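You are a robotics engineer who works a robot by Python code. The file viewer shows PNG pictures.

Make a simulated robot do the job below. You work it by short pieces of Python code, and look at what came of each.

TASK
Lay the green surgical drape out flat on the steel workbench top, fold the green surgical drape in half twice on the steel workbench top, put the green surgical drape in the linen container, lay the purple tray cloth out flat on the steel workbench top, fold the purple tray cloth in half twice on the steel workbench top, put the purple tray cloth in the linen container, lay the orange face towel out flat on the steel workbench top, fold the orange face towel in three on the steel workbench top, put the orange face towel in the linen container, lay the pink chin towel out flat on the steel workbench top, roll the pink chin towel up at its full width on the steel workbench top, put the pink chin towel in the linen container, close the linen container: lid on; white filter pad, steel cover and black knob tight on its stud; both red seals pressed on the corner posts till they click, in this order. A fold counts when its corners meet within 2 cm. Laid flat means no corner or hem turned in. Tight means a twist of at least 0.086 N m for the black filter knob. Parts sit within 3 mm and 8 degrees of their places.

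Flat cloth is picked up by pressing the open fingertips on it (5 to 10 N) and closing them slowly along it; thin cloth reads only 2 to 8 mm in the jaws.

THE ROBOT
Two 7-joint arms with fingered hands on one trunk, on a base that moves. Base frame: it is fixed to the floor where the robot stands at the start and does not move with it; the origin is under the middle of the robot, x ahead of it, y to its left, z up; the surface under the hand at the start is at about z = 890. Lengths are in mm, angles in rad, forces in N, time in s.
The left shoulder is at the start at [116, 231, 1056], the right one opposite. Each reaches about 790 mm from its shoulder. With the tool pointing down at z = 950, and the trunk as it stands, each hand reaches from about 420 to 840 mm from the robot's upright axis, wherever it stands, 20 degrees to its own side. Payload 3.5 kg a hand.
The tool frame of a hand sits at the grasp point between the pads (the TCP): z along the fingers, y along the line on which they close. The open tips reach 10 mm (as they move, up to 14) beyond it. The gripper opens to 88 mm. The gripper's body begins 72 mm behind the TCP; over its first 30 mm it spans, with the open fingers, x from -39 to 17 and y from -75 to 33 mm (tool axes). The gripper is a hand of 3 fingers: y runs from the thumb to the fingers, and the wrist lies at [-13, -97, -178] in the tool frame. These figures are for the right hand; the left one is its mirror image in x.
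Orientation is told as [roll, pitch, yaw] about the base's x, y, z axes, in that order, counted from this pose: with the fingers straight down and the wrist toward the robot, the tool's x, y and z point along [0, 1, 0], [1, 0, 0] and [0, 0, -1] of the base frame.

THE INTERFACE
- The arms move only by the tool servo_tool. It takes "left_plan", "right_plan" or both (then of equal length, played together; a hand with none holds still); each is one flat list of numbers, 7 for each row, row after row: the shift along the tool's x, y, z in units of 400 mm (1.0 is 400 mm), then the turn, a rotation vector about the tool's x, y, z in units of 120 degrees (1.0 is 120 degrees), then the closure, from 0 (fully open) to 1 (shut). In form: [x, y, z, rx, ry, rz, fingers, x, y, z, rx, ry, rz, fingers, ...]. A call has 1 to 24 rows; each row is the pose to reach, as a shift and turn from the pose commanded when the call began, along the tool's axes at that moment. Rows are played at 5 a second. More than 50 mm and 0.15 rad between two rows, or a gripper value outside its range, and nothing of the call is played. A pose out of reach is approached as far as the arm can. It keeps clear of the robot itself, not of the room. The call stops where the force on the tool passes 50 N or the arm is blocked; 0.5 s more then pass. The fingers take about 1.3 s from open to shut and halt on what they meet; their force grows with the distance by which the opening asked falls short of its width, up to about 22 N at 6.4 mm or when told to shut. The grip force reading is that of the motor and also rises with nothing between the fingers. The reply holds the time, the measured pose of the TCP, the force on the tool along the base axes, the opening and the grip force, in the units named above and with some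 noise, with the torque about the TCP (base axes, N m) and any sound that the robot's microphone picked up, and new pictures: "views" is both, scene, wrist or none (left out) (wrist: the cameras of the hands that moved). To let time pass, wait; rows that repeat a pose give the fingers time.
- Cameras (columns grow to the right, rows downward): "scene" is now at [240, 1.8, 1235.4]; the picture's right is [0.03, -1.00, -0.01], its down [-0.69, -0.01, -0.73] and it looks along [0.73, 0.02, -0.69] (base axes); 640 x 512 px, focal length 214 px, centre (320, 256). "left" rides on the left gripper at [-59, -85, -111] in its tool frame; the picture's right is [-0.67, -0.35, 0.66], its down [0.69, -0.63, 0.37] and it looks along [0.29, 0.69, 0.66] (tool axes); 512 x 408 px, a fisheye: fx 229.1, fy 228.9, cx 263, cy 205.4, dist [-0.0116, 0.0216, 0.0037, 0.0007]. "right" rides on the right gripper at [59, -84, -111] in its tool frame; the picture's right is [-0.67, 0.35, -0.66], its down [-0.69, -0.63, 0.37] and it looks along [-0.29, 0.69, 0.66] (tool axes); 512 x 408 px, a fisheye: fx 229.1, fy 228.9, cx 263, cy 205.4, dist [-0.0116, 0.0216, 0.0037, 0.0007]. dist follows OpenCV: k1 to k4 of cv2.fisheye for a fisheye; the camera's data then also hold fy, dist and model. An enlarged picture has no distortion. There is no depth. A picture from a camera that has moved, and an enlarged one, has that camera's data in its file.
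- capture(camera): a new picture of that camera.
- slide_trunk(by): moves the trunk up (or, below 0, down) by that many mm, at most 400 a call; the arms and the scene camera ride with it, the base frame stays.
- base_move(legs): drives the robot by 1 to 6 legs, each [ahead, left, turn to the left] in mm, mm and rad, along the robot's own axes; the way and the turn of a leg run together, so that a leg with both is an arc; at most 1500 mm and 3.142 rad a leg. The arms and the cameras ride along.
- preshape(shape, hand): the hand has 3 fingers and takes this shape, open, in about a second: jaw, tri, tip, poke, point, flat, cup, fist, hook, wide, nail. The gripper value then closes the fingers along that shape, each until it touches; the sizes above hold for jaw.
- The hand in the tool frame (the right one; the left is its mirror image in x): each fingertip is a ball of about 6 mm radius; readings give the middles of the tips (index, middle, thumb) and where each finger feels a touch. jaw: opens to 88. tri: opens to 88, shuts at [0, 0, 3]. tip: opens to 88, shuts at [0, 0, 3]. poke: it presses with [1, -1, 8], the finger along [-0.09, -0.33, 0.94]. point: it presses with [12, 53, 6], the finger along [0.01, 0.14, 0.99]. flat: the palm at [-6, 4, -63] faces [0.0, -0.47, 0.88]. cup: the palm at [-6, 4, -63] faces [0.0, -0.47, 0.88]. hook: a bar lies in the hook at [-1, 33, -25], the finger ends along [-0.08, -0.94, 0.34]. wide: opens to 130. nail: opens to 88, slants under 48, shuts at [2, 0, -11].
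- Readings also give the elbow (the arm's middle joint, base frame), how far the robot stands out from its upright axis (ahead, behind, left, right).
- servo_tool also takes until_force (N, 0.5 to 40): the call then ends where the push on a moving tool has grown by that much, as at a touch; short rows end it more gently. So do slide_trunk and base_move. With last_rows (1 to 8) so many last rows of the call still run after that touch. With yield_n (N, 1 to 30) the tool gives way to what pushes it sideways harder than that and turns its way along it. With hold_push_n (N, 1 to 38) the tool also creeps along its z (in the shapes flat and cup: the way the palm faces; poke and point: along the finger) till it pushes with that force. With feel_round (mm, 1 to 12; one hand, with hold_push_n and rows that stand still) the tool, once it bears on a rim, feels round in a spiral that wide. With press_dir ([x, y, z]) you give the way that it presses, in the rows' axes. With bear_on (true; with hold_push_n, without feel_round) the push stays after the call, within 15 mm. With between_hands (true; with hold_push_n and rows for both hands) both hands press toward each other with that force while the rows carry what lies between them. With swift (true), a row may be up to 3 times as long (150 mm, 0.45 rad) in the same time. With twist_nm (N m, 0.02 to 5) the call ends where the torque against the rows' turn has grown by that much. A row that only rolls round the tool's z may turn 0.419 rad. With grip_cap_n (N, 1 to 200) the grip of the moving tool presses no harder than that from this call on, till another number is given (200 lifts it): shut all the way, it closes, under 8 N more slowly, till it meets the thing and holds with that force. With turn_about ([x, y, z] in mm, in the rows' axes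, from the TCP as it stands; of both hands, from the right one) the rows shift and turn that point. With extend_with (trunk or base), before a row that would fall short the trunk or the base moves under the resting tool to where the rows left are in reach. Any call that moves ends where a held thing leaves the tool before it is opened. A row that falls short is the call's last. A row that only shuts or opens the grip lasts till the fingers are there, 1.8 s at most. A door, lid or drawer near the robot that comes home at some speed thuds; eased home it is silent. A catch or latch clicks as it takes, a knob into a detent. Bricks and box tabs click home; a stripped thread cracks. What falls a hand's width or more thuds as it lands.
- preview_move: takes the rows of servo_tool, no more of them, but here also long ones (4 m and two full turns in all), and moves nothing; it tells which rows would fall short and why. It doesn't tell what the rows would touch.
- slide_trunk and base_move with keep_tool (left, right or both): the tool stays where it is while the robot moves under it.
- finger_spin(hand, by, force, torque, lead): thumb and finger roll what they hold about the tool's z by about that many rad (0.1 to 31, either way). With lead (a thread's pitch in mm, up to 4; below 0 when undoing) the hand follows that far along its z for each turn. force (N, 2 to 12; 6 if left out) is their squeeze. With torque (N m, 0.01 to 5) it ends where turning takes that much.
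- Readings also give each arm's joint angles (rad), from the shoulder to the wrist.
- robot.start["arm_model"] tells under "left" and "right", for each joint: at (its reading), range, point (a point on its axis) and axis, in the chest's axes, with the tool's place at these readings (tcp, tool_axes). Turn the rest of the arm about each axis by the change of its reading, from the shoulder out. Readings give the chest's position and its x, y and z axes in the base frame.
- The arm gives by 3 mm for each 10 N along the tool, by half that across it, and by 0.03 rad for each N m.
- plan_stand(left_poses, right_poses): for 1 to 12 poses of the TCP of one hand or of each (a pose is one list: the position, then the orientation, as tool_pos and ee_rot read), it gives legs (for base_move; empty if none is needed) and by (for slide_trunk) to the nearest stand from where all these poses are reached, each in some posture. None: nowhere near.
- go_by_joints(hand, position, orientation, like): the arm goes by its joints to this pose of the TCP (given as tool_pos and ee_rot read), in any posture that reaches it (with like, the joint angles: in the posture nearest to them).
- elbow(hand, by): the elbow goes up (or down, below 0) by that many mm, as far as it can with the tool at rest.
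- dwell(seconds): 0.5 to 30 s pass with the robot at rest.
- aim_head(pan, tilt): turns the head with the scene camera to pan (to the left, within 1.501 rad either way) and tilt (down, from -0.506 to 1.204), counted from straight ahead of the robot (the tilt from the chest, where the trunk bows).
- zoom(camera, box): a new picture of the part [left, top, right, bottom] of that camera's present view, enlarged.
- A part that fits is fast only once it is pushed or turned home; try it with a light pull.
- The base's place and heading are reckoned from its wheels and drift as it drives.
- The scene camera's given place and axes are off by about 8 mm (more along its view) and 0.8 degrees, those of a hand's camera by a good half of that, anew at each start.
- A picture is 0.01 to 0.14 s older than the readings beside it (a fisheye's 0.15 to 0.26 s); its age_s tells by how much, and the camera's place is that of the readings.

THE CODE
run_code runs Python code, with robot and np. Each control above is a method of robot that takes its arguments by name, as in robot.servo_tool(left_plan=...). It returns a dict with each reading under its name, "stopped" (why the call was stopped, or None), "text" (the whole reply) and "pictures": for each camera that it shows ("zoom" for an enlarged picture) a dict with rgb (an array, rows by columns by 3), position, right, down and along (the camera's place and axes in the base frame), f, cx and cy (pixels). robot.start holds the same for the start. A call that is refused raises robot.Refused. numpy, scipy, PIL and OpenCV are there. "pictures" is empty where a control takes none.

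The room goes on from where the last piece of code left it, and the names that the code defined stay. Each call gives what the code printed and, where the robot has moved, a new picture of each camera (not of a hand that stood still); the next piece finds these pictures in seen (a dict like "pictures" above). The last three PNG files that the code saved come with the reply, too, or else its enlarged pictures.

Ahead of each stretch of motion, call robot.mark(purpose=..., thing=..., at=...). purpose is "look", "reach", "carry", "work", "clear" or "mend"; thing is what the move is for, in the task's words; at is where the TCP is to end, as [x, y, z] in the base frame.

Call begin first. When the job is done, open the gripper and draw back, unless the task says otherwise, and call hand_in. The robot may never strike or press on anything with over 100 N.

Request:
begin()

```text
The code runs in /workdir/runs/start0.
clock: 0.0
left_tool_pos: [561.6, 105.6, 1140.2]
left_ee_rot: [0.0, 0.002, 0.002]
left_force: [0.2, -0.3, -0.2]
left_torque: [0.03, 0.01, 0.01]
left_grip_width: 87.8
left_grasp_force: 0.0
left_shape: jaw
left_fingertips: [[-4.7, 49.2, 1.7], [8.7, 49.9, 3.1], [0.4, -50.4, 1.5]]
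left_joint angles: [2.154, 0.997, -1.025, 1.614, 2.178, -2.173, 1.831]
left_elbow: [358.8, 355.2, 1190.5]
right_tool_pos: [484.6, -280.2, 1164.3]
right_ee_rot: [0.002, 0.003, 0.0]
right_force: [-0.6, 0.8, -0.1]
right_torque: [-0.03, 0.02, 0.01]
right_grip_width: 87.5
right_grasp_force: 0.2
right_shape: jaw
right_fingertips: [[5.4, 48.9, 2.5], [-9.4, 49.7, 2.4], [0.0, -49.2, 1.3]]
right_joint angles: [2.314, 1.606, -1.206, 1.861, -2.098, 2.025, -3.009]
right_elbow: [225.6, -478.1, 1191.1]
trunk travel left (down, up): [-128.0, 326.0]
robot x, y, heading: [-0.1, 1.6, 0.006]
stands out: [626.0, 237.0, 424.0, 546.0]
chest position: [58.0, -0.3, 1042.1]
chest axes: [[0.9599, 0.0002, -0.2802], [0.0, 1.0, 0.0007], [0.2802, -0.0006, 0.9599]]
head pan, tilt: [0.026, 0.473]
at 0 s; pictures: scene, right, left
```

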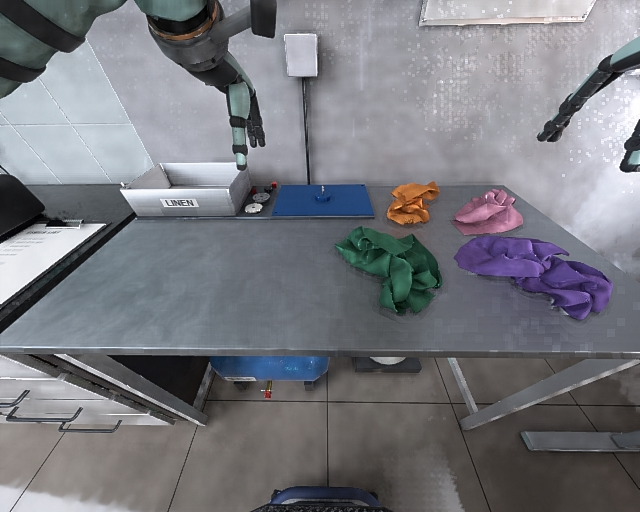

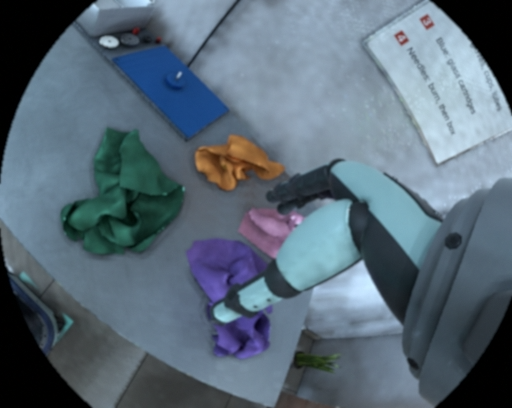

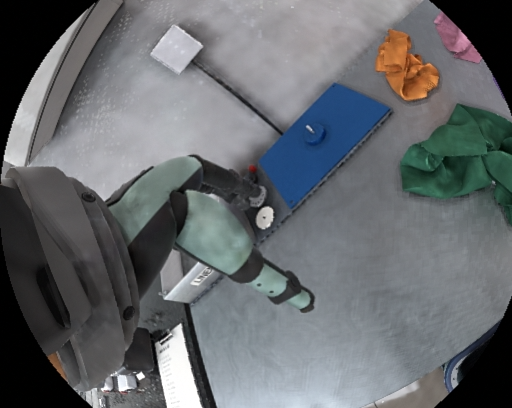

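```python
import numpy as np, time
from PIL import Image
print(robot.start.keys())
print(robot.start['text'])
for k,v in robot.start['pictures'].items():
    print(k,{a:b for a,b in v.items() if a!='rgb'})
print(robot.start['arm_model'])
r=robot.zoom(camera='scene',box=[110,140,290,240])
print({a:b for a,b in r['pictures']['zoom'].items() if a!='rgb'}, r['pictures']['zoom']['rgb'].shape)
r=robot.zoom(camera='scene',box=[230,160,390,240])
r=robot.zoom(camera='scene',box=[320,200,470,330])
```

```text
dict_keys(['stopped', 'text', 'clock', 'left_tool_pos', 'left_ee_rot', 'left_force', 'left_torque', 'left_grip_width', 'left_grasp_force', 'left_shape', 'left_fingertips', 'left_joint angles', 'left_elbow', 'right_tool_pos', 'right_ee_rot', 'right_force', 'right_torque', 'right_grip_width', 'right_grasp_force', 'right_shape', 'right_fingertips', 'right_joint angles', 'right_elbow', 'trunk travel left (down, up)', 'robot x, y, heading', 'stands out', 'chest position', 'chest axes', 'head pan, tilt', 'pictures', 'arm_model'])
clock: 0.0
left_tool_pos: [561.6, 105.6, 1140.2]
left_ee_rot: [0.0, 0.002, 0.002]
left_force: [0.2, -0.3, -0.2]
left_torque: [0.03, 0.01, 0.01]
left_grip_width: 87.8
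left_grasp_force: 0.0
left_shape: jaw
left_fingertips: [[-4.7, 49.2, 1.7], [8.7, 49.9, 3.1], [0.4, -50.4, 1.5]]
left_joint angles: [2.154, 0.997, -1.025, 1.614, 2.178, -2.173, 1.831]
left_elbow: [358.8, 355.2, 1190.5]
right_tool_pos: [484.6, -280.2, 1164.3]
right_ee_rot: [0.002, 0.003, 0.0]
right_force: [-0.6, 0.8, -0.1]
right_torque: [-0.03, 0.02, 0.01]
right_grip_width: 87.5
right_grasp_force: 0.2
right_shape: jaw
right_fingertips: [[5.4, 48.9, 2.5], [-9.4, 49.7, 2.4], [0.0, -49.2, 1.3]]
right_joint angles: [2.314, 1.606, -1.206, 1.861, -2.098, 2.025, -3.009]
right_elbow: [225.6, -478.1, 1191.1]
trunk travel left (down, up): [-128.0, 326.0]
robot x, y, heading: [-0.1, 1.6, 0.006]
stands out: [626.0, 237.0, 424.0, 546.0]
chest position: [58.0, -0.3, 1042.1]
chest axes: [[0.9599, 0.0002, -0.2802], [0.0, 1.0, 0.0007], [0.2802, -0.0006, 0.9599]]
head pan, tilt: [0.026, 0.473]
scene {'position': array([ 240. ,    1.8, 1235.4]), 'right': array([ 0.0252, -0.9997, -0.008 ]), 'down': array([-0.6866, -0.0115, -0.727 ]), 'along': array([ 0.7266,  0.0238, -0.6866]), 'f': 214.5, 'cx': 320.0, 'cy': 256.0, 'age_s': 0.048}
right {'position': array([ 399.6, -221.5, 1276.2]), 'right': array([ 0.3513, -0.6707,  0.6533]), 'down': array([-0.6308, -0.6851, -0.3643]), 'along': array([ 0.6919, -0.2841, -0.6638]), 'f': 229.1, 'cx': 263.0, 'cy': 205.4, 'fy': 228.9, 'dist': array([-0.0116,  0.0216,  0.0037,  0.0007]), 'model': 'fisheye', 'age_s': 0.17}
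left {'position': array([ 477.7,   47.8, 1248.7]), 'right': array([-0.3478, -0.6703, -0.6556]), 'down': array([-0.6318,  0.6842, -0.3644]), 'along': array([ 0.6928,  0.2875, -0.6614]), 'f': 229.1, 'cx': 263.0, 'cy': 205.4, 'fy': 228.9, 'dist': array([-0.0116,  0.0216,  0.0037,  0.0007]), 'model': 'fisheye', 'age_s': 0.224}
{'left': {'at': [2.15391, 0.99711, -1.02503, 1.61443, 2.17765, -2.17241, 1.83102], 'range': [[-1.15192, 2.96706], [-0.40143, 2.56563], [-2.56563, 2.56563], [0.03491, 2.51327], [-2.86234, 2.86234], [-2.86234, 2.86234], [-3.00197, 3.00197]], 'point': [[35.5, 173.7, 0.2], [52.0, 232.0, 29.7], [109.6, 276.1, 83.5], [248.9, 354.8, 223.8], [280.5, 288.9, 285.8], [308.1, 121.0, 379.9], [352.3, 121.0, 347.1]], 'axis': [[0.001, -0.9555, -0.2949], [-0.554, -0.2461, 0.7953], [-0.6376, -0.4888, -0.5954], [0.7514, -0.2241, -0.6207], [-0.142, 0.8636, -0.4838], [-0.9005, 0.2214, -0.3744], [-0.8032, -0.0001, 0.5957]], 'slides': [False, False, False, False, False, False, False], 'tcp': [451.4, 108.3, 236.7], 'tool_axes': [[-0.001, 1.0, -0.0012], [0.9592, 0.0013, 0.2829], [0.2829, -0.0009, -0.9591]]}, 'right': {'at': [2.31396, 1.60605, -1.20637, 1.86104, -2.09806, 2.02493, -3.00965], 'range': [[-1.15192, 2.96706], [-0.40143, 2.56563], [-2.56563, 2.56563], [0.03491, 2.51327], [-2.86234, 2.86234], [-2.86234, 2.86234], [-3.00197, 3.00197]], 'point': [[35.4, -172.3, 0.4], [50.0, -229.8, 32.4], [67.2, -308.4, 73.6], [119.5, -477.5, 191.7], [160.0, -431.6, 265.5], [227.6, -291.6, 382.3], [271.8, -291.6, 349.5]], 'axis': [[-0.0014, -0.9552, 0.2961], [0.6795, -0.2182, -0.7005], [0.1906, -0.8695, 0.4557], [-0.8874, 0.0459, 0.4587], [0.3476, 0.7201, 0.6005], [0.3339, 0.8583, -0.3897], [0.8031, -0.0002, -0.5958]], 'slides': [False, False, False, False, False, False, False], 'tcp':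 [370.8, -278.9, 239.1], 'tool_axes': [[0.0001, 1.0, -0.0002], [0.9592, -0.0001, 0.2828], [0.2828, -0.0002, -0.9592]]}}
{'position': array([ 240. ,    1.8, 1235.4]), 'right': array([ 0.0252, -0.9997, -0.008 ]), 'down': array([-0.6866, -0.0115, -0.727 ]), 'along': array([ 0.7266,  0.0238, -0.6866]), 'f': 762.6, 'cx': 746.7, 'cy': 490.7, 'age_s': 0.048} (512, 640, 3)
at 0 s; pictures: 002_zoom.png, 003_zoom.png, 004_zoom.png
```

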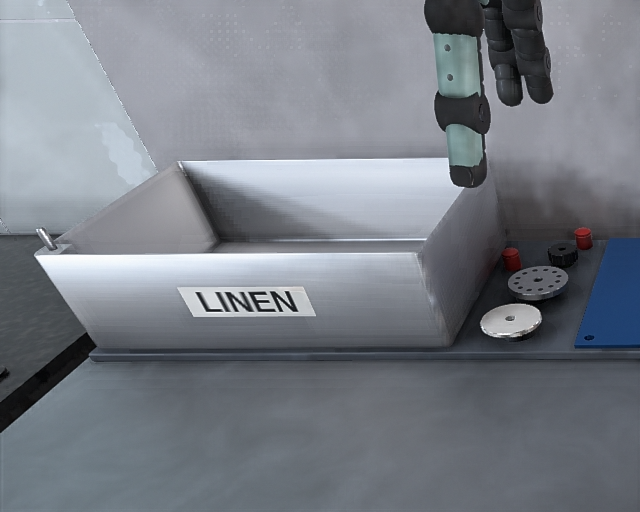

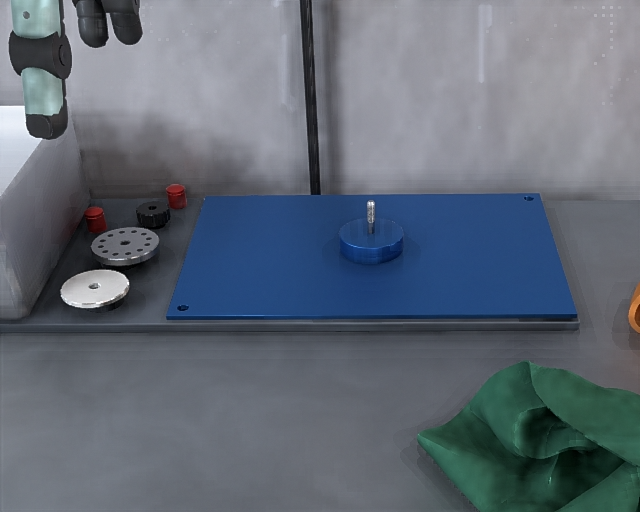

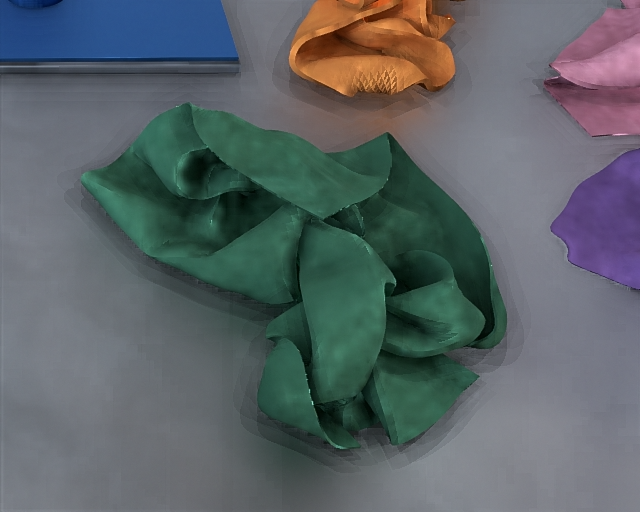

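```python
import cv2, os
from scipy.spatial.transform import Rotation as Rot
print(os.getcwd(), os.listdir('.'))
np.set_printoptions(precision=1,suppress=True,linewidth=150)
def ray(p,u,v):
    if p.get('model')=='fisheye':
        K=np.array([[p['f'],0,p['cx']],[0,p['fy'],p['cy']],[0,0,1.]])
        x=(u-p['cx'])/p['f']; y=(v-p['cy'])/p['fy']; td=np.hypot(x,y); th=td; k=p['dist']
        for i in range(20):
            th=td/(1+k[0]*th**2+k[1]*th**4+k[2]*th**6+k[3]*th**8)
        s=np.sin(th)/max(td,1e-9)
        d=p['right']*x*s+p['down']*y*s+p['along']*np.cos(th)
    else:
        d=p['right']*(u-p['cx'])/p['f']+p['down']*(v-p['cy'])/p['f']+p['along']
    return np.array(p['position'],float),d/np.linalg.norm(d)
def onz(p,u,v,z=890):
    o,d=ray(p,u,v); return o+d*(z-o[2])/d[2]
def proj(p,P):
    P=np.asarray(P,float)-p['position']
    x=P@p['right'];y=P@p['down'];z=P@p['along']
    if p.get('model')=='fisheye':
        r=np.hypot(x,y);th=np.arctan2(r,z);k=p['dist']
        td=th*(1+k[0]*th**2+k[1]*th**4+k[2]*th**6+k[3]*th**8)
        s=td/np.maximum(r,1e-9)
        return np.stack([p['cx']+p['f']*x*s,p['cy']+p['fy']*y*s],-1)
    z=np.where(z<1,1e-3,z)
    return np.stack([p['cx']+p['f']*x/z,p['cy']+p['f']*y/z],-1)
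def tri(*obs):
    A=np.zeros((3,3));b=np.zeros(3);R=[]
    for p,u,v in obs:
        o,d=ray(p,u,v);M=np.eye(3)-np.outer(d,d);A+=M;b+=M@o;R.append((M,o))
    X=np.linalg.solve(A,b)
    return X,[round(float(np.linalg.norm(M@(X-o))),1) for M,o in R]
def ortho(ps,x0,x1,y0,y1,z=890,s=1.0,name=None,grid=50,gain=1.0):
    # picture: up=+x, left=+y
    if isinstance(ps,dict): ps=[ps]
    xs=x1-(np.arange(int((x1-x0)*s))+0.5)/s; ys=y1-(np.arange(int((y1-y0)*s))+0.5)/s
    X,Y=np.meshgrid(xs,ys,indexing='ij');P=np.stack([X,Y,np.full_like(X,z)],-1)
    out=np.zeros(X.shape+(3,),np.uint8)
    for p in ps:
        uv=proj(p,P).astype(np.float32)-0.5
        im=cv2.remap(np.ascontiguousarray(p['rgb']),uv[...,0],uv[...,1],cv2.INTER_CUBIC)
        h,w=p['rgb'].shape[:2]
        m=(uv[...,0]>=1)&(uv[...,0]<w-2)&(uv[...,1]>=1)&(uv[...,1]<h-2)
        out[m]=im[m]
    raw=out.copy()
    if gain!=1.0: out=np.clip(out.astype(float)*gain,0,255).astype(np.uint8)
    if grid:
        for x in range(int(np.ceil(x0/grid)*grid),int(x1),grid):
            r=int((x1-x)*s)
            cv2.putText(out,str(x),(2,r+4),cv2.FONT_HERSHEY_SIMPLEX,0.4,(255,255,0),1)
            for y in range(int(np.ceil(y0/grid)*grid),int(y1),grid):
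                c=int((y1-y)*s); cv2.drawMarker(out,(c,r),(255,255,0),cv2.MARKER_CROSS,5,1)
        for y in range(int(np.ceil(y0/grid)*grid),int(y1),grid):
            c=int((y1-y)*s); cv2.putText(out,str(y),(c-14,11),cv2.FONT_HERSHEY_SIMPLEX,0.38,(255,255,0),1)
    if name: Image.fromarray(out).save(name)
    return raw
def zoom(cam,box):
    return robot.zoom(camera=cam,box=[int(b) for b in box])['pictures']['zoom']
def tiles(u0,v0,u1,v1,w=160,cam='scene'):
    h=w*0.8; ps=[]
    nu=int(np.ceil((u1-u0)/(w-6)));nv=int(np.ceil((v1-v0)/(h-6)))
    for i in range(nu):
        for j in range(nv):
            u=min(u0+i*(w-6),640-w);v=min(v0+j*(h-6),512-h)
            ps.append(zoom(cam,[u,v,u+w,v+h]))
    return ps
S0=robot.start['pictures']
T0=tiles(0,140,640,380)
ortho([S0['scene']]+T0,330,1000,-700,650,s=1.0,name='map.png')
ortho(S0['left'],330,1000,-700,650,s=1.0,name='mapl.png')
ortho(S0['right'],330,1000,-700,650,s=1.0,name='mapr.png')
```

```text
/workdir/runs/start0 ['now.json', '.link', '.new', '.mark', '.shown', 'printed.txt', 'pics']
at 0 s; pictures: map.png, mapl.png, mapr.png
```

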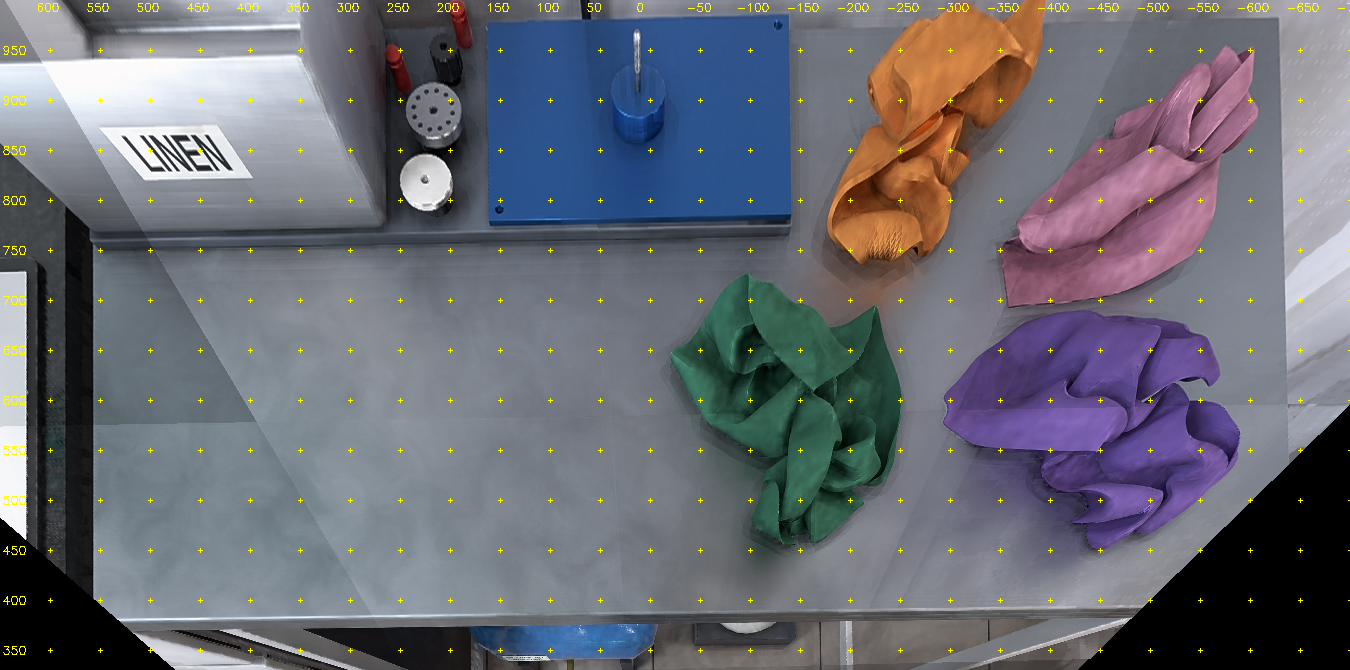

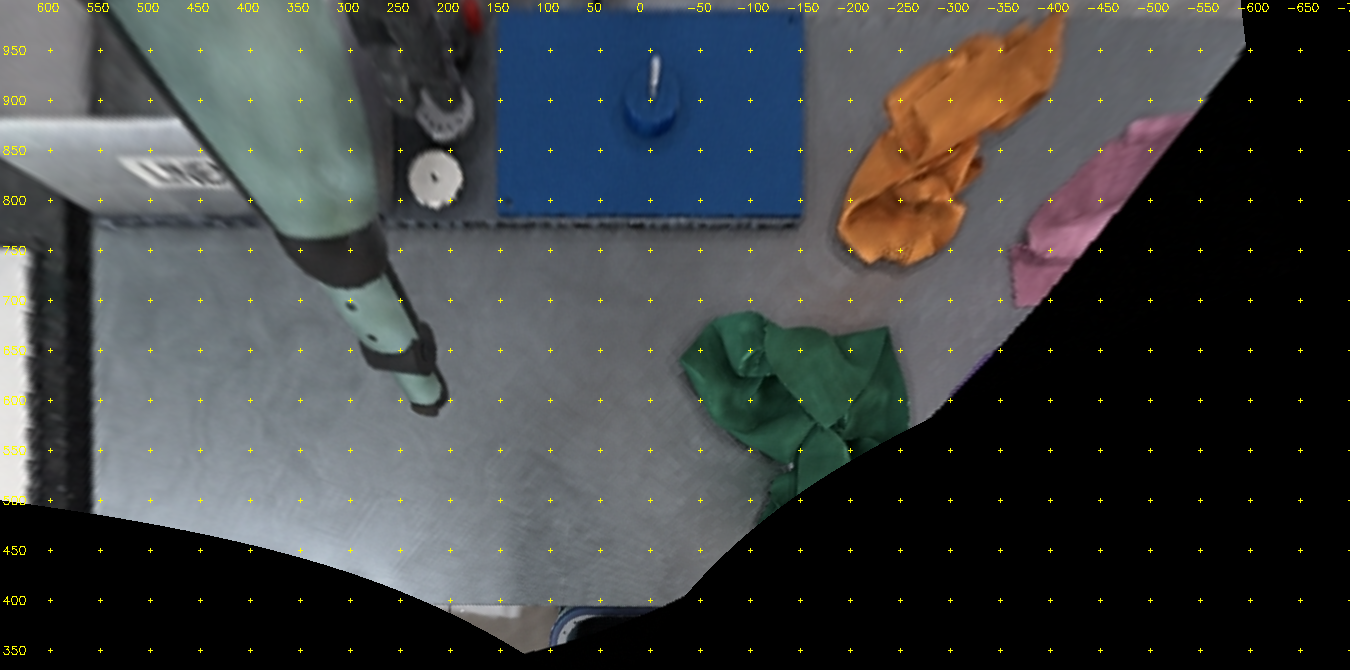

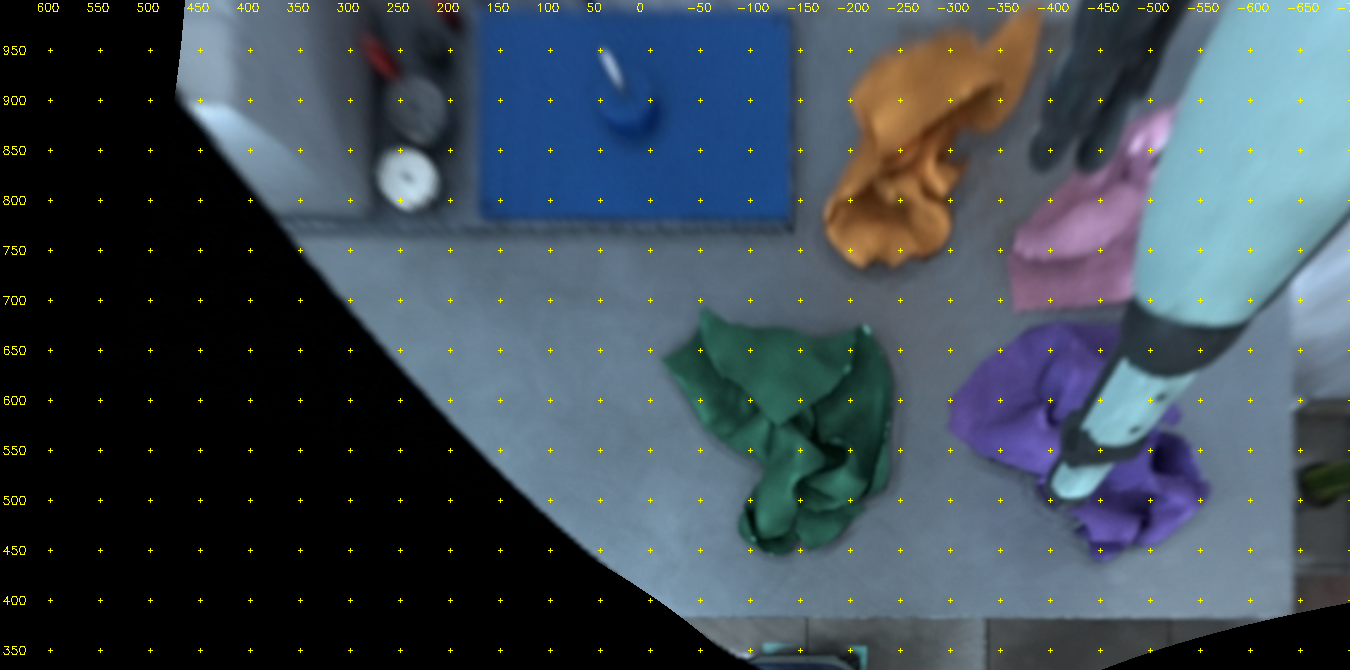

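```python
def sharp(cam,box,name,scale=6,gain=1.0,gamma=1.0):
    """mosaic of zooms -> a virtual pinhole picture (scene only)"""
    base=robot.capture(camera=cam)['pictures'][cam]
    u0,v0,u1,v1=box
    ps=tiles(u0,v0,u1,v1,w=110)
    q=dict(base); q['f']=base['f']*scale; q['cx']=(base['cx']-u0)*scale; q['cy']=(base['cy']-v0)*scale
    W=int((u1-u0)*scale);H=int((v1-v0)*scale)
    U,V=np.meshgrid(np.arange(W)+.5,np.arange(H)+.5)
    P=q['position']+1000*(q['along']+q['right']*((U-q['cx'])/q['f'])[...,None]+q['down']*((V-q['cy'])/q['f'])[...,None])
    out=np.zeros((H,W,3),np.uint8)
    for p in ps:
        uv=proj(p,P).astype(np.float32)-0.5
        im=cv2.remap(np.ascontiguousarray(p['rgb']),uv[...,0],uv[...,1],cv2.INTER_CUBIC,borderMode=cv2.BORDER_REPLICATE)
        h,w=p['rgb'].shape[:2]
        m=(uv[...,0]>=-1)&(uv[...,0]<w)&(uv[...,1]>=-1)&(uv[...,1]<h)
        out[m]=im[m]
    q['rgb']=out
    show(out,name,gain,gamma)
    return q
def show(im,name,gain=1.0,gamma=1.0):
    o=np.clip(255*(im/255.*gain)**gamma,0,255).astype(np.uint8)
    Image.fromarray(o).save(name)
G0=sharp('scene',[330,218,450,322],'g0.png',scale=9,gain=1.2,gamma=0.8)
GR=zoom('right',[50,115,200,265]); show(GR['rgb'],'gr.png',1.3,0.75)
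GL=zoom('left',[390,90,512,230]); show(GL['rgb'],'gl.png',1.3,0.75)
```

```text
at 0 s; pictures: g0.png, gr.png, gl.png
```

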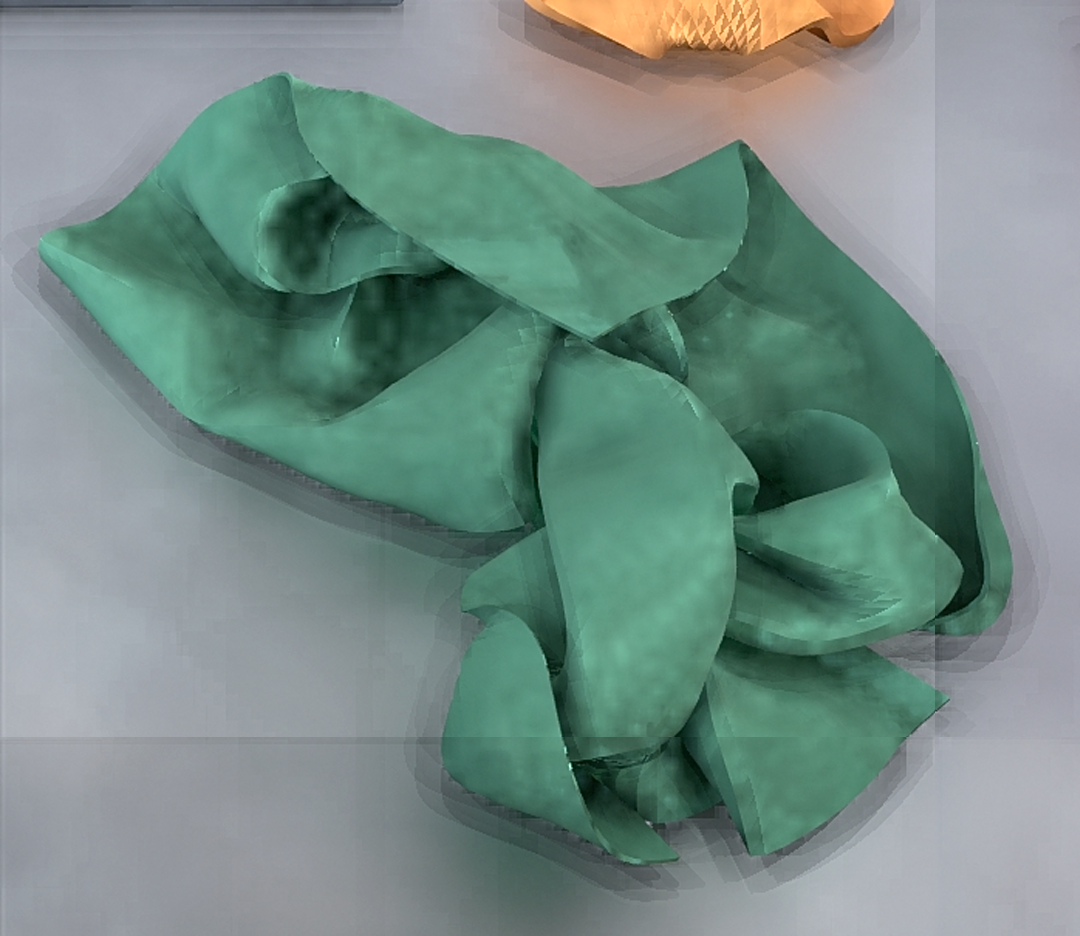

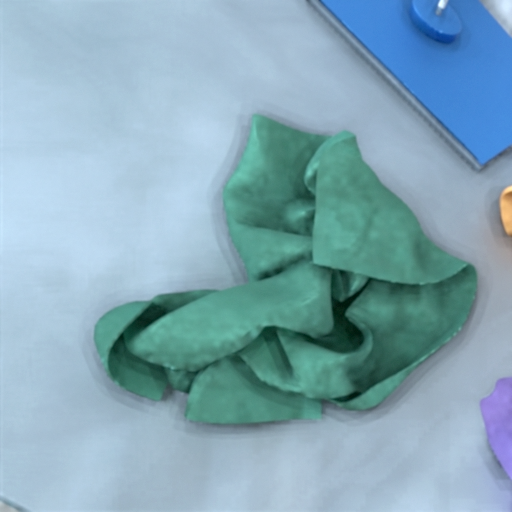

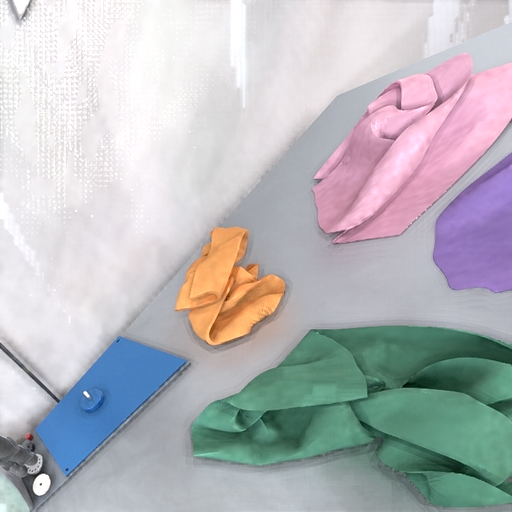

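```python
R0=np.array([[0,1,0],[1,0,0],[0,0,-1.]]).T
def RPY(r=0,p=0,y=0): return Rot.from_euler('xyz',[r,p,y]).as_matrix()@R0
def toRPY(R): return Rot.from_matrix(R@R0.T).as_euler('xyz')
def meas(st,h): return np.array(st[h+'_tool_pos'],float),RPY(*st[h+'_ee_rot'])
def tips(st,h):
    p,R=meas(st,h); return p+np.array(st[h+'_fingertips'])@R.T
def axes(p): return np.stack([p['right'],p['down'],p['along']],1)
CAL={c:np.zeros(6) for c in ['scene','left','right']}
def look(cam,target,fov=60):
    """zoom of width fov (pixels of the plain picture) centred on a 3D point"""
    b=robot.capture(camera=cam)['pictures'][cam]
    b['cam']=cam;b['B']=axes(b)
    u,v=proj(cal(b),target); H,W=b['rgb'].shape[:2]
    w=fov;h=fov*0.8 if cam=='scene' else fov
    u0=int(np.clip(u-w/2,0,W-w));v0=int(np.clip(v-h/2,0,H-h))
    z=zoom(cam,[u0,v0,u0+w,v0+h]); z['cam']=cam;z['B']=b['B']
    return z
def cal(p,C=None):
    c=(C or CAL)[p['cam']];B=p['B']
    D=Rot.from_rotvec(B@c[:3]).as_matrix()
    q=dict(p);q['position']=p['position']+B@c[3:]
    for k in ['right','down','along']: q[k]=D@p[k]/np.linalg.norm(p[k])
    return q
def tag(pics):
    for c,p in pics.items():
        if c in CAL: p['cam']=c;p['B']=axes(p)
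    return pics
tag(S0)
def panel(ims,name,cols=3):
    h=max(i.shape[0] for i in ims);w=max(i.shape[1] for i in ims)
    rows=(len(ims)+cols-1)//cols;o=np.zeros((rows*h,cols*w,3),np.uint8)
    for k,i in enumerate(ims): o[(k//cols)*h:(k//cols)*h+i.shape[0],(k%cols)*w:(k%cols)*w+i.shape[1]]=i
    Image.fromarray(o).save(name)
def marked(p,pts,rad=None,gamma=1.0):
    q=cal(p);im=np.clip(255*(p['rgb']/255.)**gamma,0,255).astype(np.uint8).copy()
    for P in pts:
        u,v=proj(q,P)
        if not(-500<u<1500 and -500<v<1500): continue
        if rad:
            r=rad*q['f']/((P-q['position'])@q['along']); cv2.circle(im,(int(u),int(v)),int(abs(r)),(255,255,0),1)
        cv2.drawMarker(im,(int(u),int(v)),(255,0,0),cv2.MARKER_CROSS,7,1)
    return im
st=robot.start
for i in range(3):
    b=robot.capture(camera='left'); print(b['pictures']['left']['position'],b['pictures']['left']['along']*1000, list(b.keys()))
tl=tips(st,'left');tr=tips(st,'right')
Z=[look('scene',tl.mean(0),90),look('scene',tr.mean(0),130)]
panel([marked(Z[0],tl,6,0.7),marked(Z[1],tr,6,0.7)],'a.png',2)
ZL=[look('left',tl[0],70),look('left',tl[2],70)];ZR=[look('right',tr[0],70),look('right',tr[2],70)]
panel([marked(z,tl,6,0.7) for z in ZL]+[marked(z,tr,6,0.7) for z in ZR],'b.png',2)
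```

```text
[ 477.7   47.8 1248.7] [ 692.8  287.5 -661.4] ['stopped', 'text', 'taken', 'pictures']
[ 477.7   47.8 1248.7] [ 692.8  287.5 -661.4] ['stopped', 'text', 'taken', 'pictures']
[ 477.7   47.8 1248.7] [ 692.8  287.5 -661.4] ['stopped', 'text', 'taken', 'pictures']
at 0 s; pictures: a.png, b.png
```

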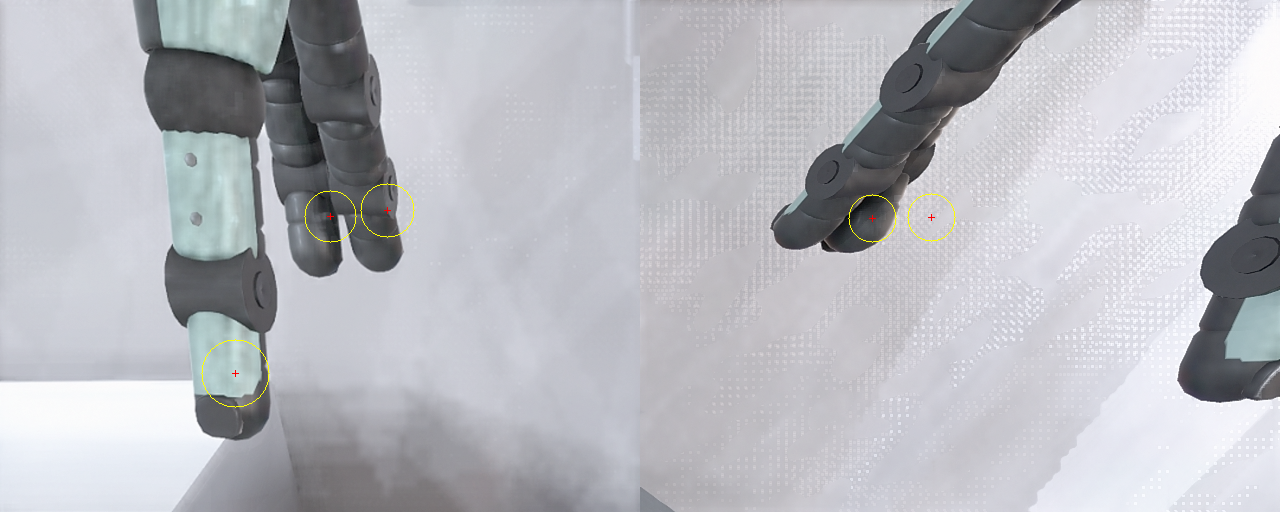

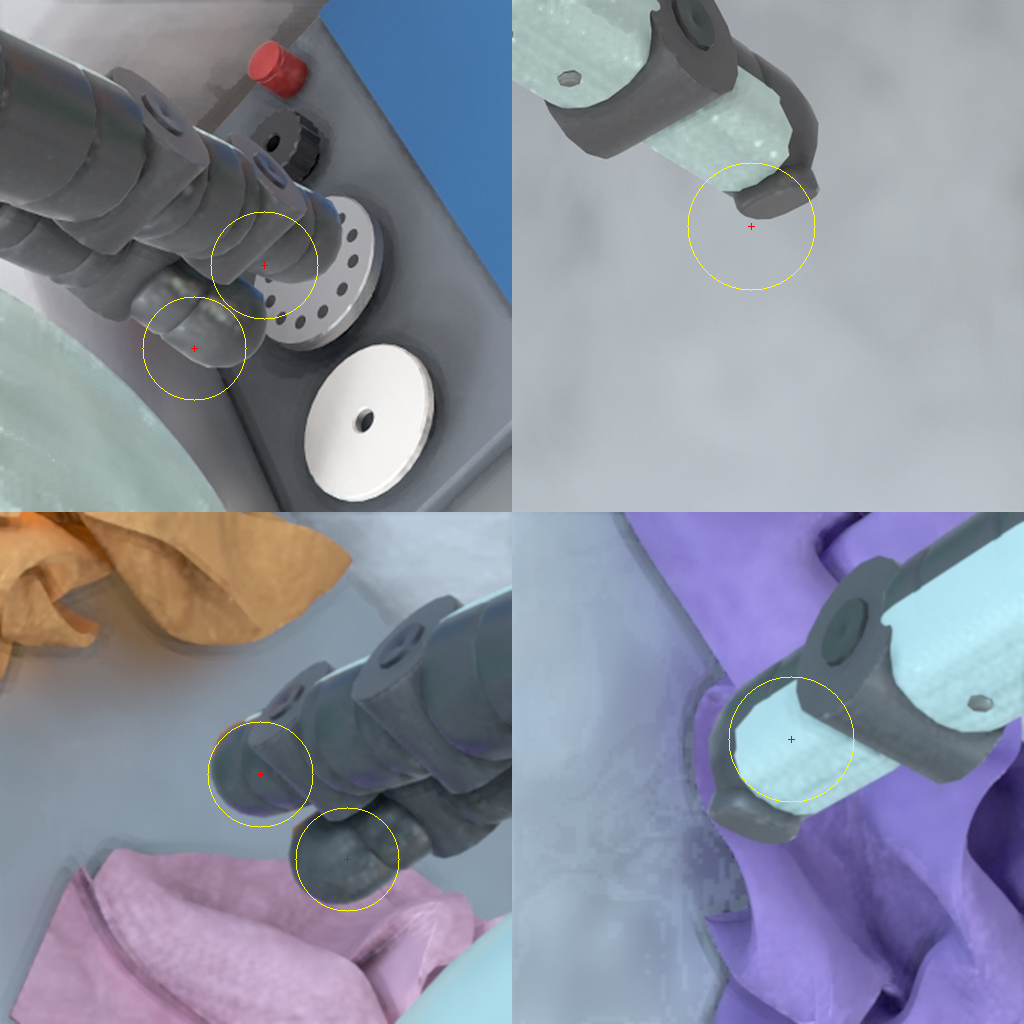

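```python
F={'h1':[775,148,900],'h2':[958,-128,900],'c3':[768,-138,900],'pad':[805,215,903],'pink':[697,-360,890],'A':[575,-140,935],'B':[495,-208,893]}
FZ={}
def gridded(p,step=64):
    im=np.clip(255*(p['rgb']/255.)**0.8,0,255).astype(np.uint8).copy()
    return im
for k,P in F.items():
    for c in ['scene','left','right']:
        FZ[k,c]=look(c,np.array(P,float),40)
def crop(p,S=256):
    h,w=p['rgb'].shape[:2];im=gridded(p)
    im=im[:,(w-h)//2:(w-h)//2+h]
    return cv2.resize(im,(S,S),interpolation=cv2.INTER_AREA)
ks=list(F)
panel([crop(FZ[k,c]) for c in ['scene','left','right'] for k in ks[:4]],'a.png',4)
panel([crop(FZ[k,c]) for c in ['scene','left','right'] for k in ks[4:]],'b.png',3)
print({c:(FZ['h1',c]['rgb'].shape,FZ['h1',c]['f']) for c in CAL})
```

```text
{'scene': ((512, 640, 3), 3431.6), 'left': ((512, 512, 3), 1910.0), 'right': ((512, 512, 3), 1181.6)}
at 0 s; pictures: a.png, b.png
```

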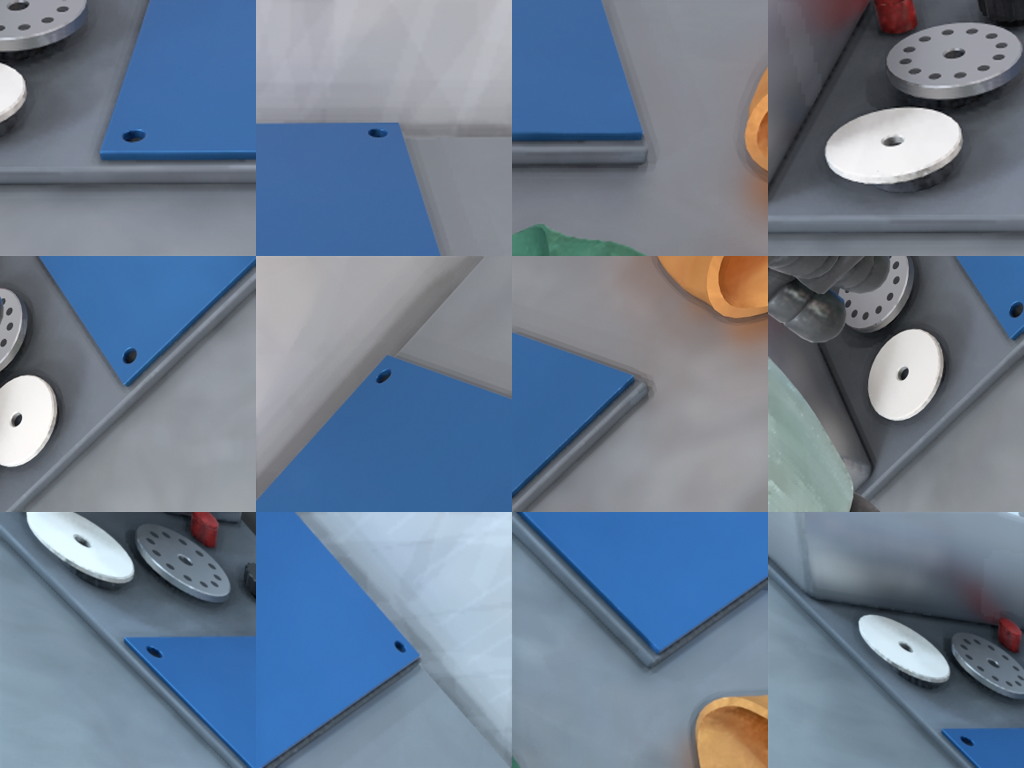

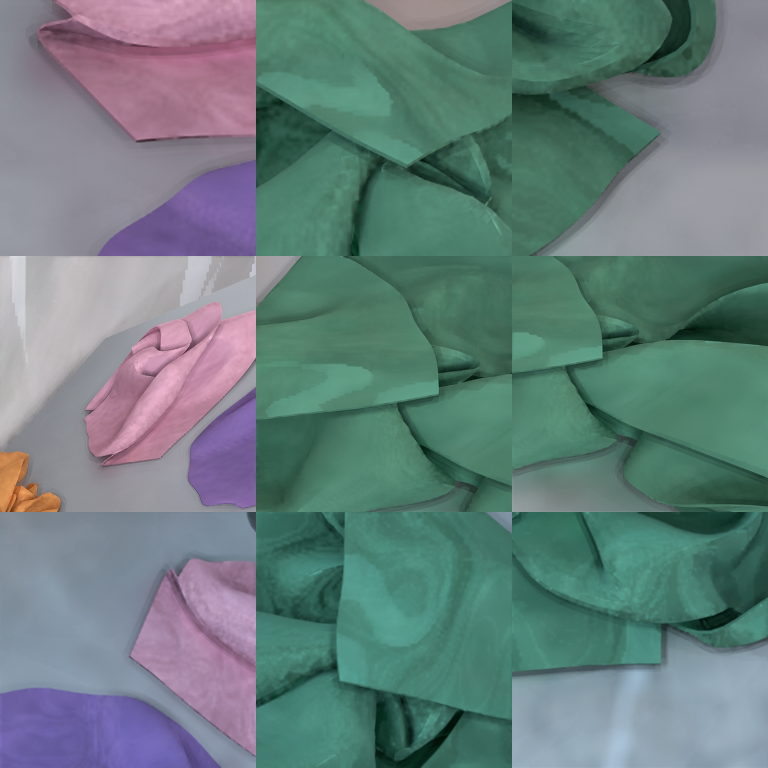

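```python
from scipy.optimize import least_squares
def uncrop(p,u,v,S=256):
    h,w=p['rgb'].shape[:2]; return (p,u*h/S+(w-h)//2,v*h/S)
OBS=[] # (name, pic,u,v,sigma_rad)
def add(n,p,u,v,sig=0.0008): OBS.append((n,{k:x for k,x in p.items() if k!='rgb'},u,v,sig))
D={'scene':[('h1','h1',134,135),('c1','h1',101,153),('h2','h2',122,133),('c2','h2',142,123),('c3','c3',129,133),('pad','pad',124,140),('cov','pad',187,53),('pink','pink',137,140),('A','A',152,166),('B','B',147,133)],
'left':[('h1','h1',130,100),('c1','h1',125,126),('h2','h2',128,120),('c2','h2',131,100),('c3','c3',121,121),('pad','pad',135,117),('pink','pink',160,202),('A','A',182,139)],
'right':[('h1','h1',154,140),('c1','h1',125,126),('h2','h2',144,135),('c2','h2',163,145),('c3','c3',147,140),('pad','pad',138,135),('cov','pad',225,151),('pink','pink',131,143),('A','A',83,169),('B','B',149,150)]}
for c,l in D.items():
    for n,k,u,v in l: add(n,*uncrop(FZ[k,c],u,v),sig=0.0015)
KNOWN={'l0':tl[0],'l1':tl[1],'l2':tl[2],'r0':tr[0],'r1':tr[1],'r2':tr[2]}
add('l0',Z[0],377,246,.004);add('l1',Z[0],315,251,.004);add('l2',Z[0],235,403,.005)
add('r0',Z[1],160,224,.004);add('r1',Z[1],218,227,.004)
add('l0',ZL[0],290,232,.007);add('l1',ZL[0],213,317,.007);add('r0',ZR[0],263,251,.007);add('r1',ZR[0],343,341,.007)
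SAMEZ=[['h1','h2','c1','c2','c3']]; ZFIX={}
def BA(verbose=True):
    names=sorted({o[0] for o in OBS}-set(KNOWN))
    X0={}
    for n in names:
        ob=[(cal(p),u,v) for m,p,u,v,s in OBS if m==n]
        X0[n]=tri(*ob)[0] if len(ob)>1 else onz(*ob[0])
    cams=list(CAL)
    def un(x): return {c:x[6*i:6*i+6] for i,c in enumerate(cams)},{**KNOWN,**{n:x[18+3*i:21+3*i] for i,n in enumerate(names)}}
    def res(x):
        C,X=un(x);r=[]
        for n,p,u,v,s in OBS:
            q=cal(p,C);o,d=ray(q,u,v);e=X[n]-o;e=e/np.linalg.norm(e)-d
            r+=list(e/s)
        for c in cams:
            k=1 if c=='scene' else 0.6
            r+=list(C[c][:3]/(0.009*k))+list(C[c][3:]/(np.array([5,5,8])*k))
        for g in SAMEZ:
            z=np.array([X[n][2] for n in g]);r+=list((z-z.mean())/0.3)
        for n,(z,s) in ZFIX.items(): r.append((X[n][2]-z)/s)
        return np.array(r)
    x0=np.concatenate([CAL[c] for c in cams]+[X0[n] for n in names])
    s=least_squares(res,x0,x_scale='jac',loss='soft_l1');C,X=un(s.x)
    for c in cams: CAL[c]=C[c].copy()
    if verbose:
        for c in cams: print(c,np.degrees(C[c][:3]).round(2).tolist(),C[c][3:])
        print({n:X[n].round(1).tolist() for n in names})
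        r=res(s.x)[:3*len(OBS)].reshape(-1,3);e=np.linalg.norm(r,axis=1)
        print('rms',e.std(),[(OBS[i][0],OBS[i][1]['cam'],round(e[i],1)) for i in np.argsort(-e)[:5]])
    return X
X=BA()
```

```text
scene [0.39, 0.29, 0.78] [ 1.5  1.8 -9. ]
left [-0.39, -0.07, 0.02] [ -1.6   2.6 -11. ]
right [-0.21, 0.22, -0.02] [-0.5  0.5  0.9]
{'A': [548.7, -144.0, 945.3], 'B': [489.5, -217.8, 893.8], 'c1': [769.9, 152.4, 903.2], 'c2': [968.1, -145.8, 903.2], 'c3': [768.4, -145.2, 903.2], 'cov': [857.2, 198.8, 916.5], 'h1': [780.3, 142.4, 903.2], 'h2': [958.1, -135.4, 903.2], 'pad': [794.4, 209.1, 913.8], 'pink': [686.0, -366.6, 893.5]}
rms 0.18648765358530056 [('r0', 'scene', np.float64(0.9)), ('c3', 'right', np.float64(0.7)), ('pink', 'right', np.float64(0.6)), ('c2', 'right', np.float64(0.6)), ('l0', 'scene', np.float64(0.6))]
at 0 s; pictures: none, as the robot has not moved
```

```python
G0['cam']='scene';G0['B']=S0['scene']['B'];GR['cam']='right';GR['B']=S0['right']['B']
def polytri(p,pts,q,poly):
    p=cal(p);q=cal(q);poly=np.array(poly,float)
    dense=np.concatenate([np.linspace(poly[i],poly[i+1],40) for i in range(len(poly)-1)])
    out=[]
    for u,v in pts:
        best=min((tri((p,u,v),(q,a,b)) for a,b in dense),key=lambda t:t[1][0]); out.append(best)
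        print((u,v),best[0],best[1])
    return out
polytri(G0,[(595,338),(520,298),(450,262),(390,222),(330,175),(298,130),(290,78)],GR,[(313,262),(314,225),(317,190),(320,162),(332,142),(347,132)]);
print()
polytri(G0,[(650,310),(700,288),(738,255),(748,200),(742,145)],GR,[(313,262),(350,272),(400,281),(440,283),(460,275),(472,265)]);
print(tri((cal(G0),760,852),(cal(GR),187,420)),tri((cal(G0),678,858),(cal(GR),162,400)),tri((cal(G0),42,243),(cal(GR),254,115)),tri((cal(G0),868,648),(cal(GR),322,395)))
a=look('scene',X['A']+[20,20,-10],70);b=look('right',X['A']+[20,20,-10],70);c=look('left',X['A']+[20,20,-10],70)
panel([np.clip(255*(z['rgb']/255.*1.3)**0.75,0,255).astype(np.uint8) for z in (a,b)],'a.png',2)
print(robot.plan_stand(left_poses=[[420,250,900,0,-0.5,0],[750,250,1250,0,-0.5,0]],right_poses=[[420,-150,900,0,-0.5,0],[750,-150,1250,0,-0.5,0]])['text'])
```

```text
(595, 338) [ 548.2 -143.7  946.7] [0.3, 0.3]
(520, 298) [ 562.6 -130.7  945.7] [0.0, 0.0]
(450, 262) [ 577.1 -118.   943.9] [0.1, 0.1]
(390, 222) [ 590.9 -106.   945. ] [0.1, 0.1]
(330, 175) [605.4 -93.6 947.6] [0.1, 0.1]
(298, 130) [618.4 -87.1 951.6] [0.0, 0.0]
(290, 78) [630.4 -85.8 958.8] [0.0, 0.0]

(650, 310) [ 558.1 -158.9  945.9] [0.0, 0.0]
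(700, 288) [ 590.9 -185.   923.9] [0.3, 0.3]
(738, 255) [ 574.1 -182.6  948.5] [0.0, 0.0]
(748, 200) [ 631.3 -210.6  918.6] [0.0, 0.0]
(742, 145) [ 648.9 -213.1  923.3] [0.0, 0.0]
(array([ 448.7, -164.8,  896.1]), [1.0, 1.0]) (array([ 449.6, -148.2,  894.1]), [0.2, 0.2]) (array([625.6, -25.5, 909.3]), [0.1, 0.1]) (array([ 502.5, -206.1,  893.3]), [1.1, 1.1])
legs: [[75.0, 0.0, 0.0]]
by: 200.0
at 0 s; pictures: scene, a.png
```

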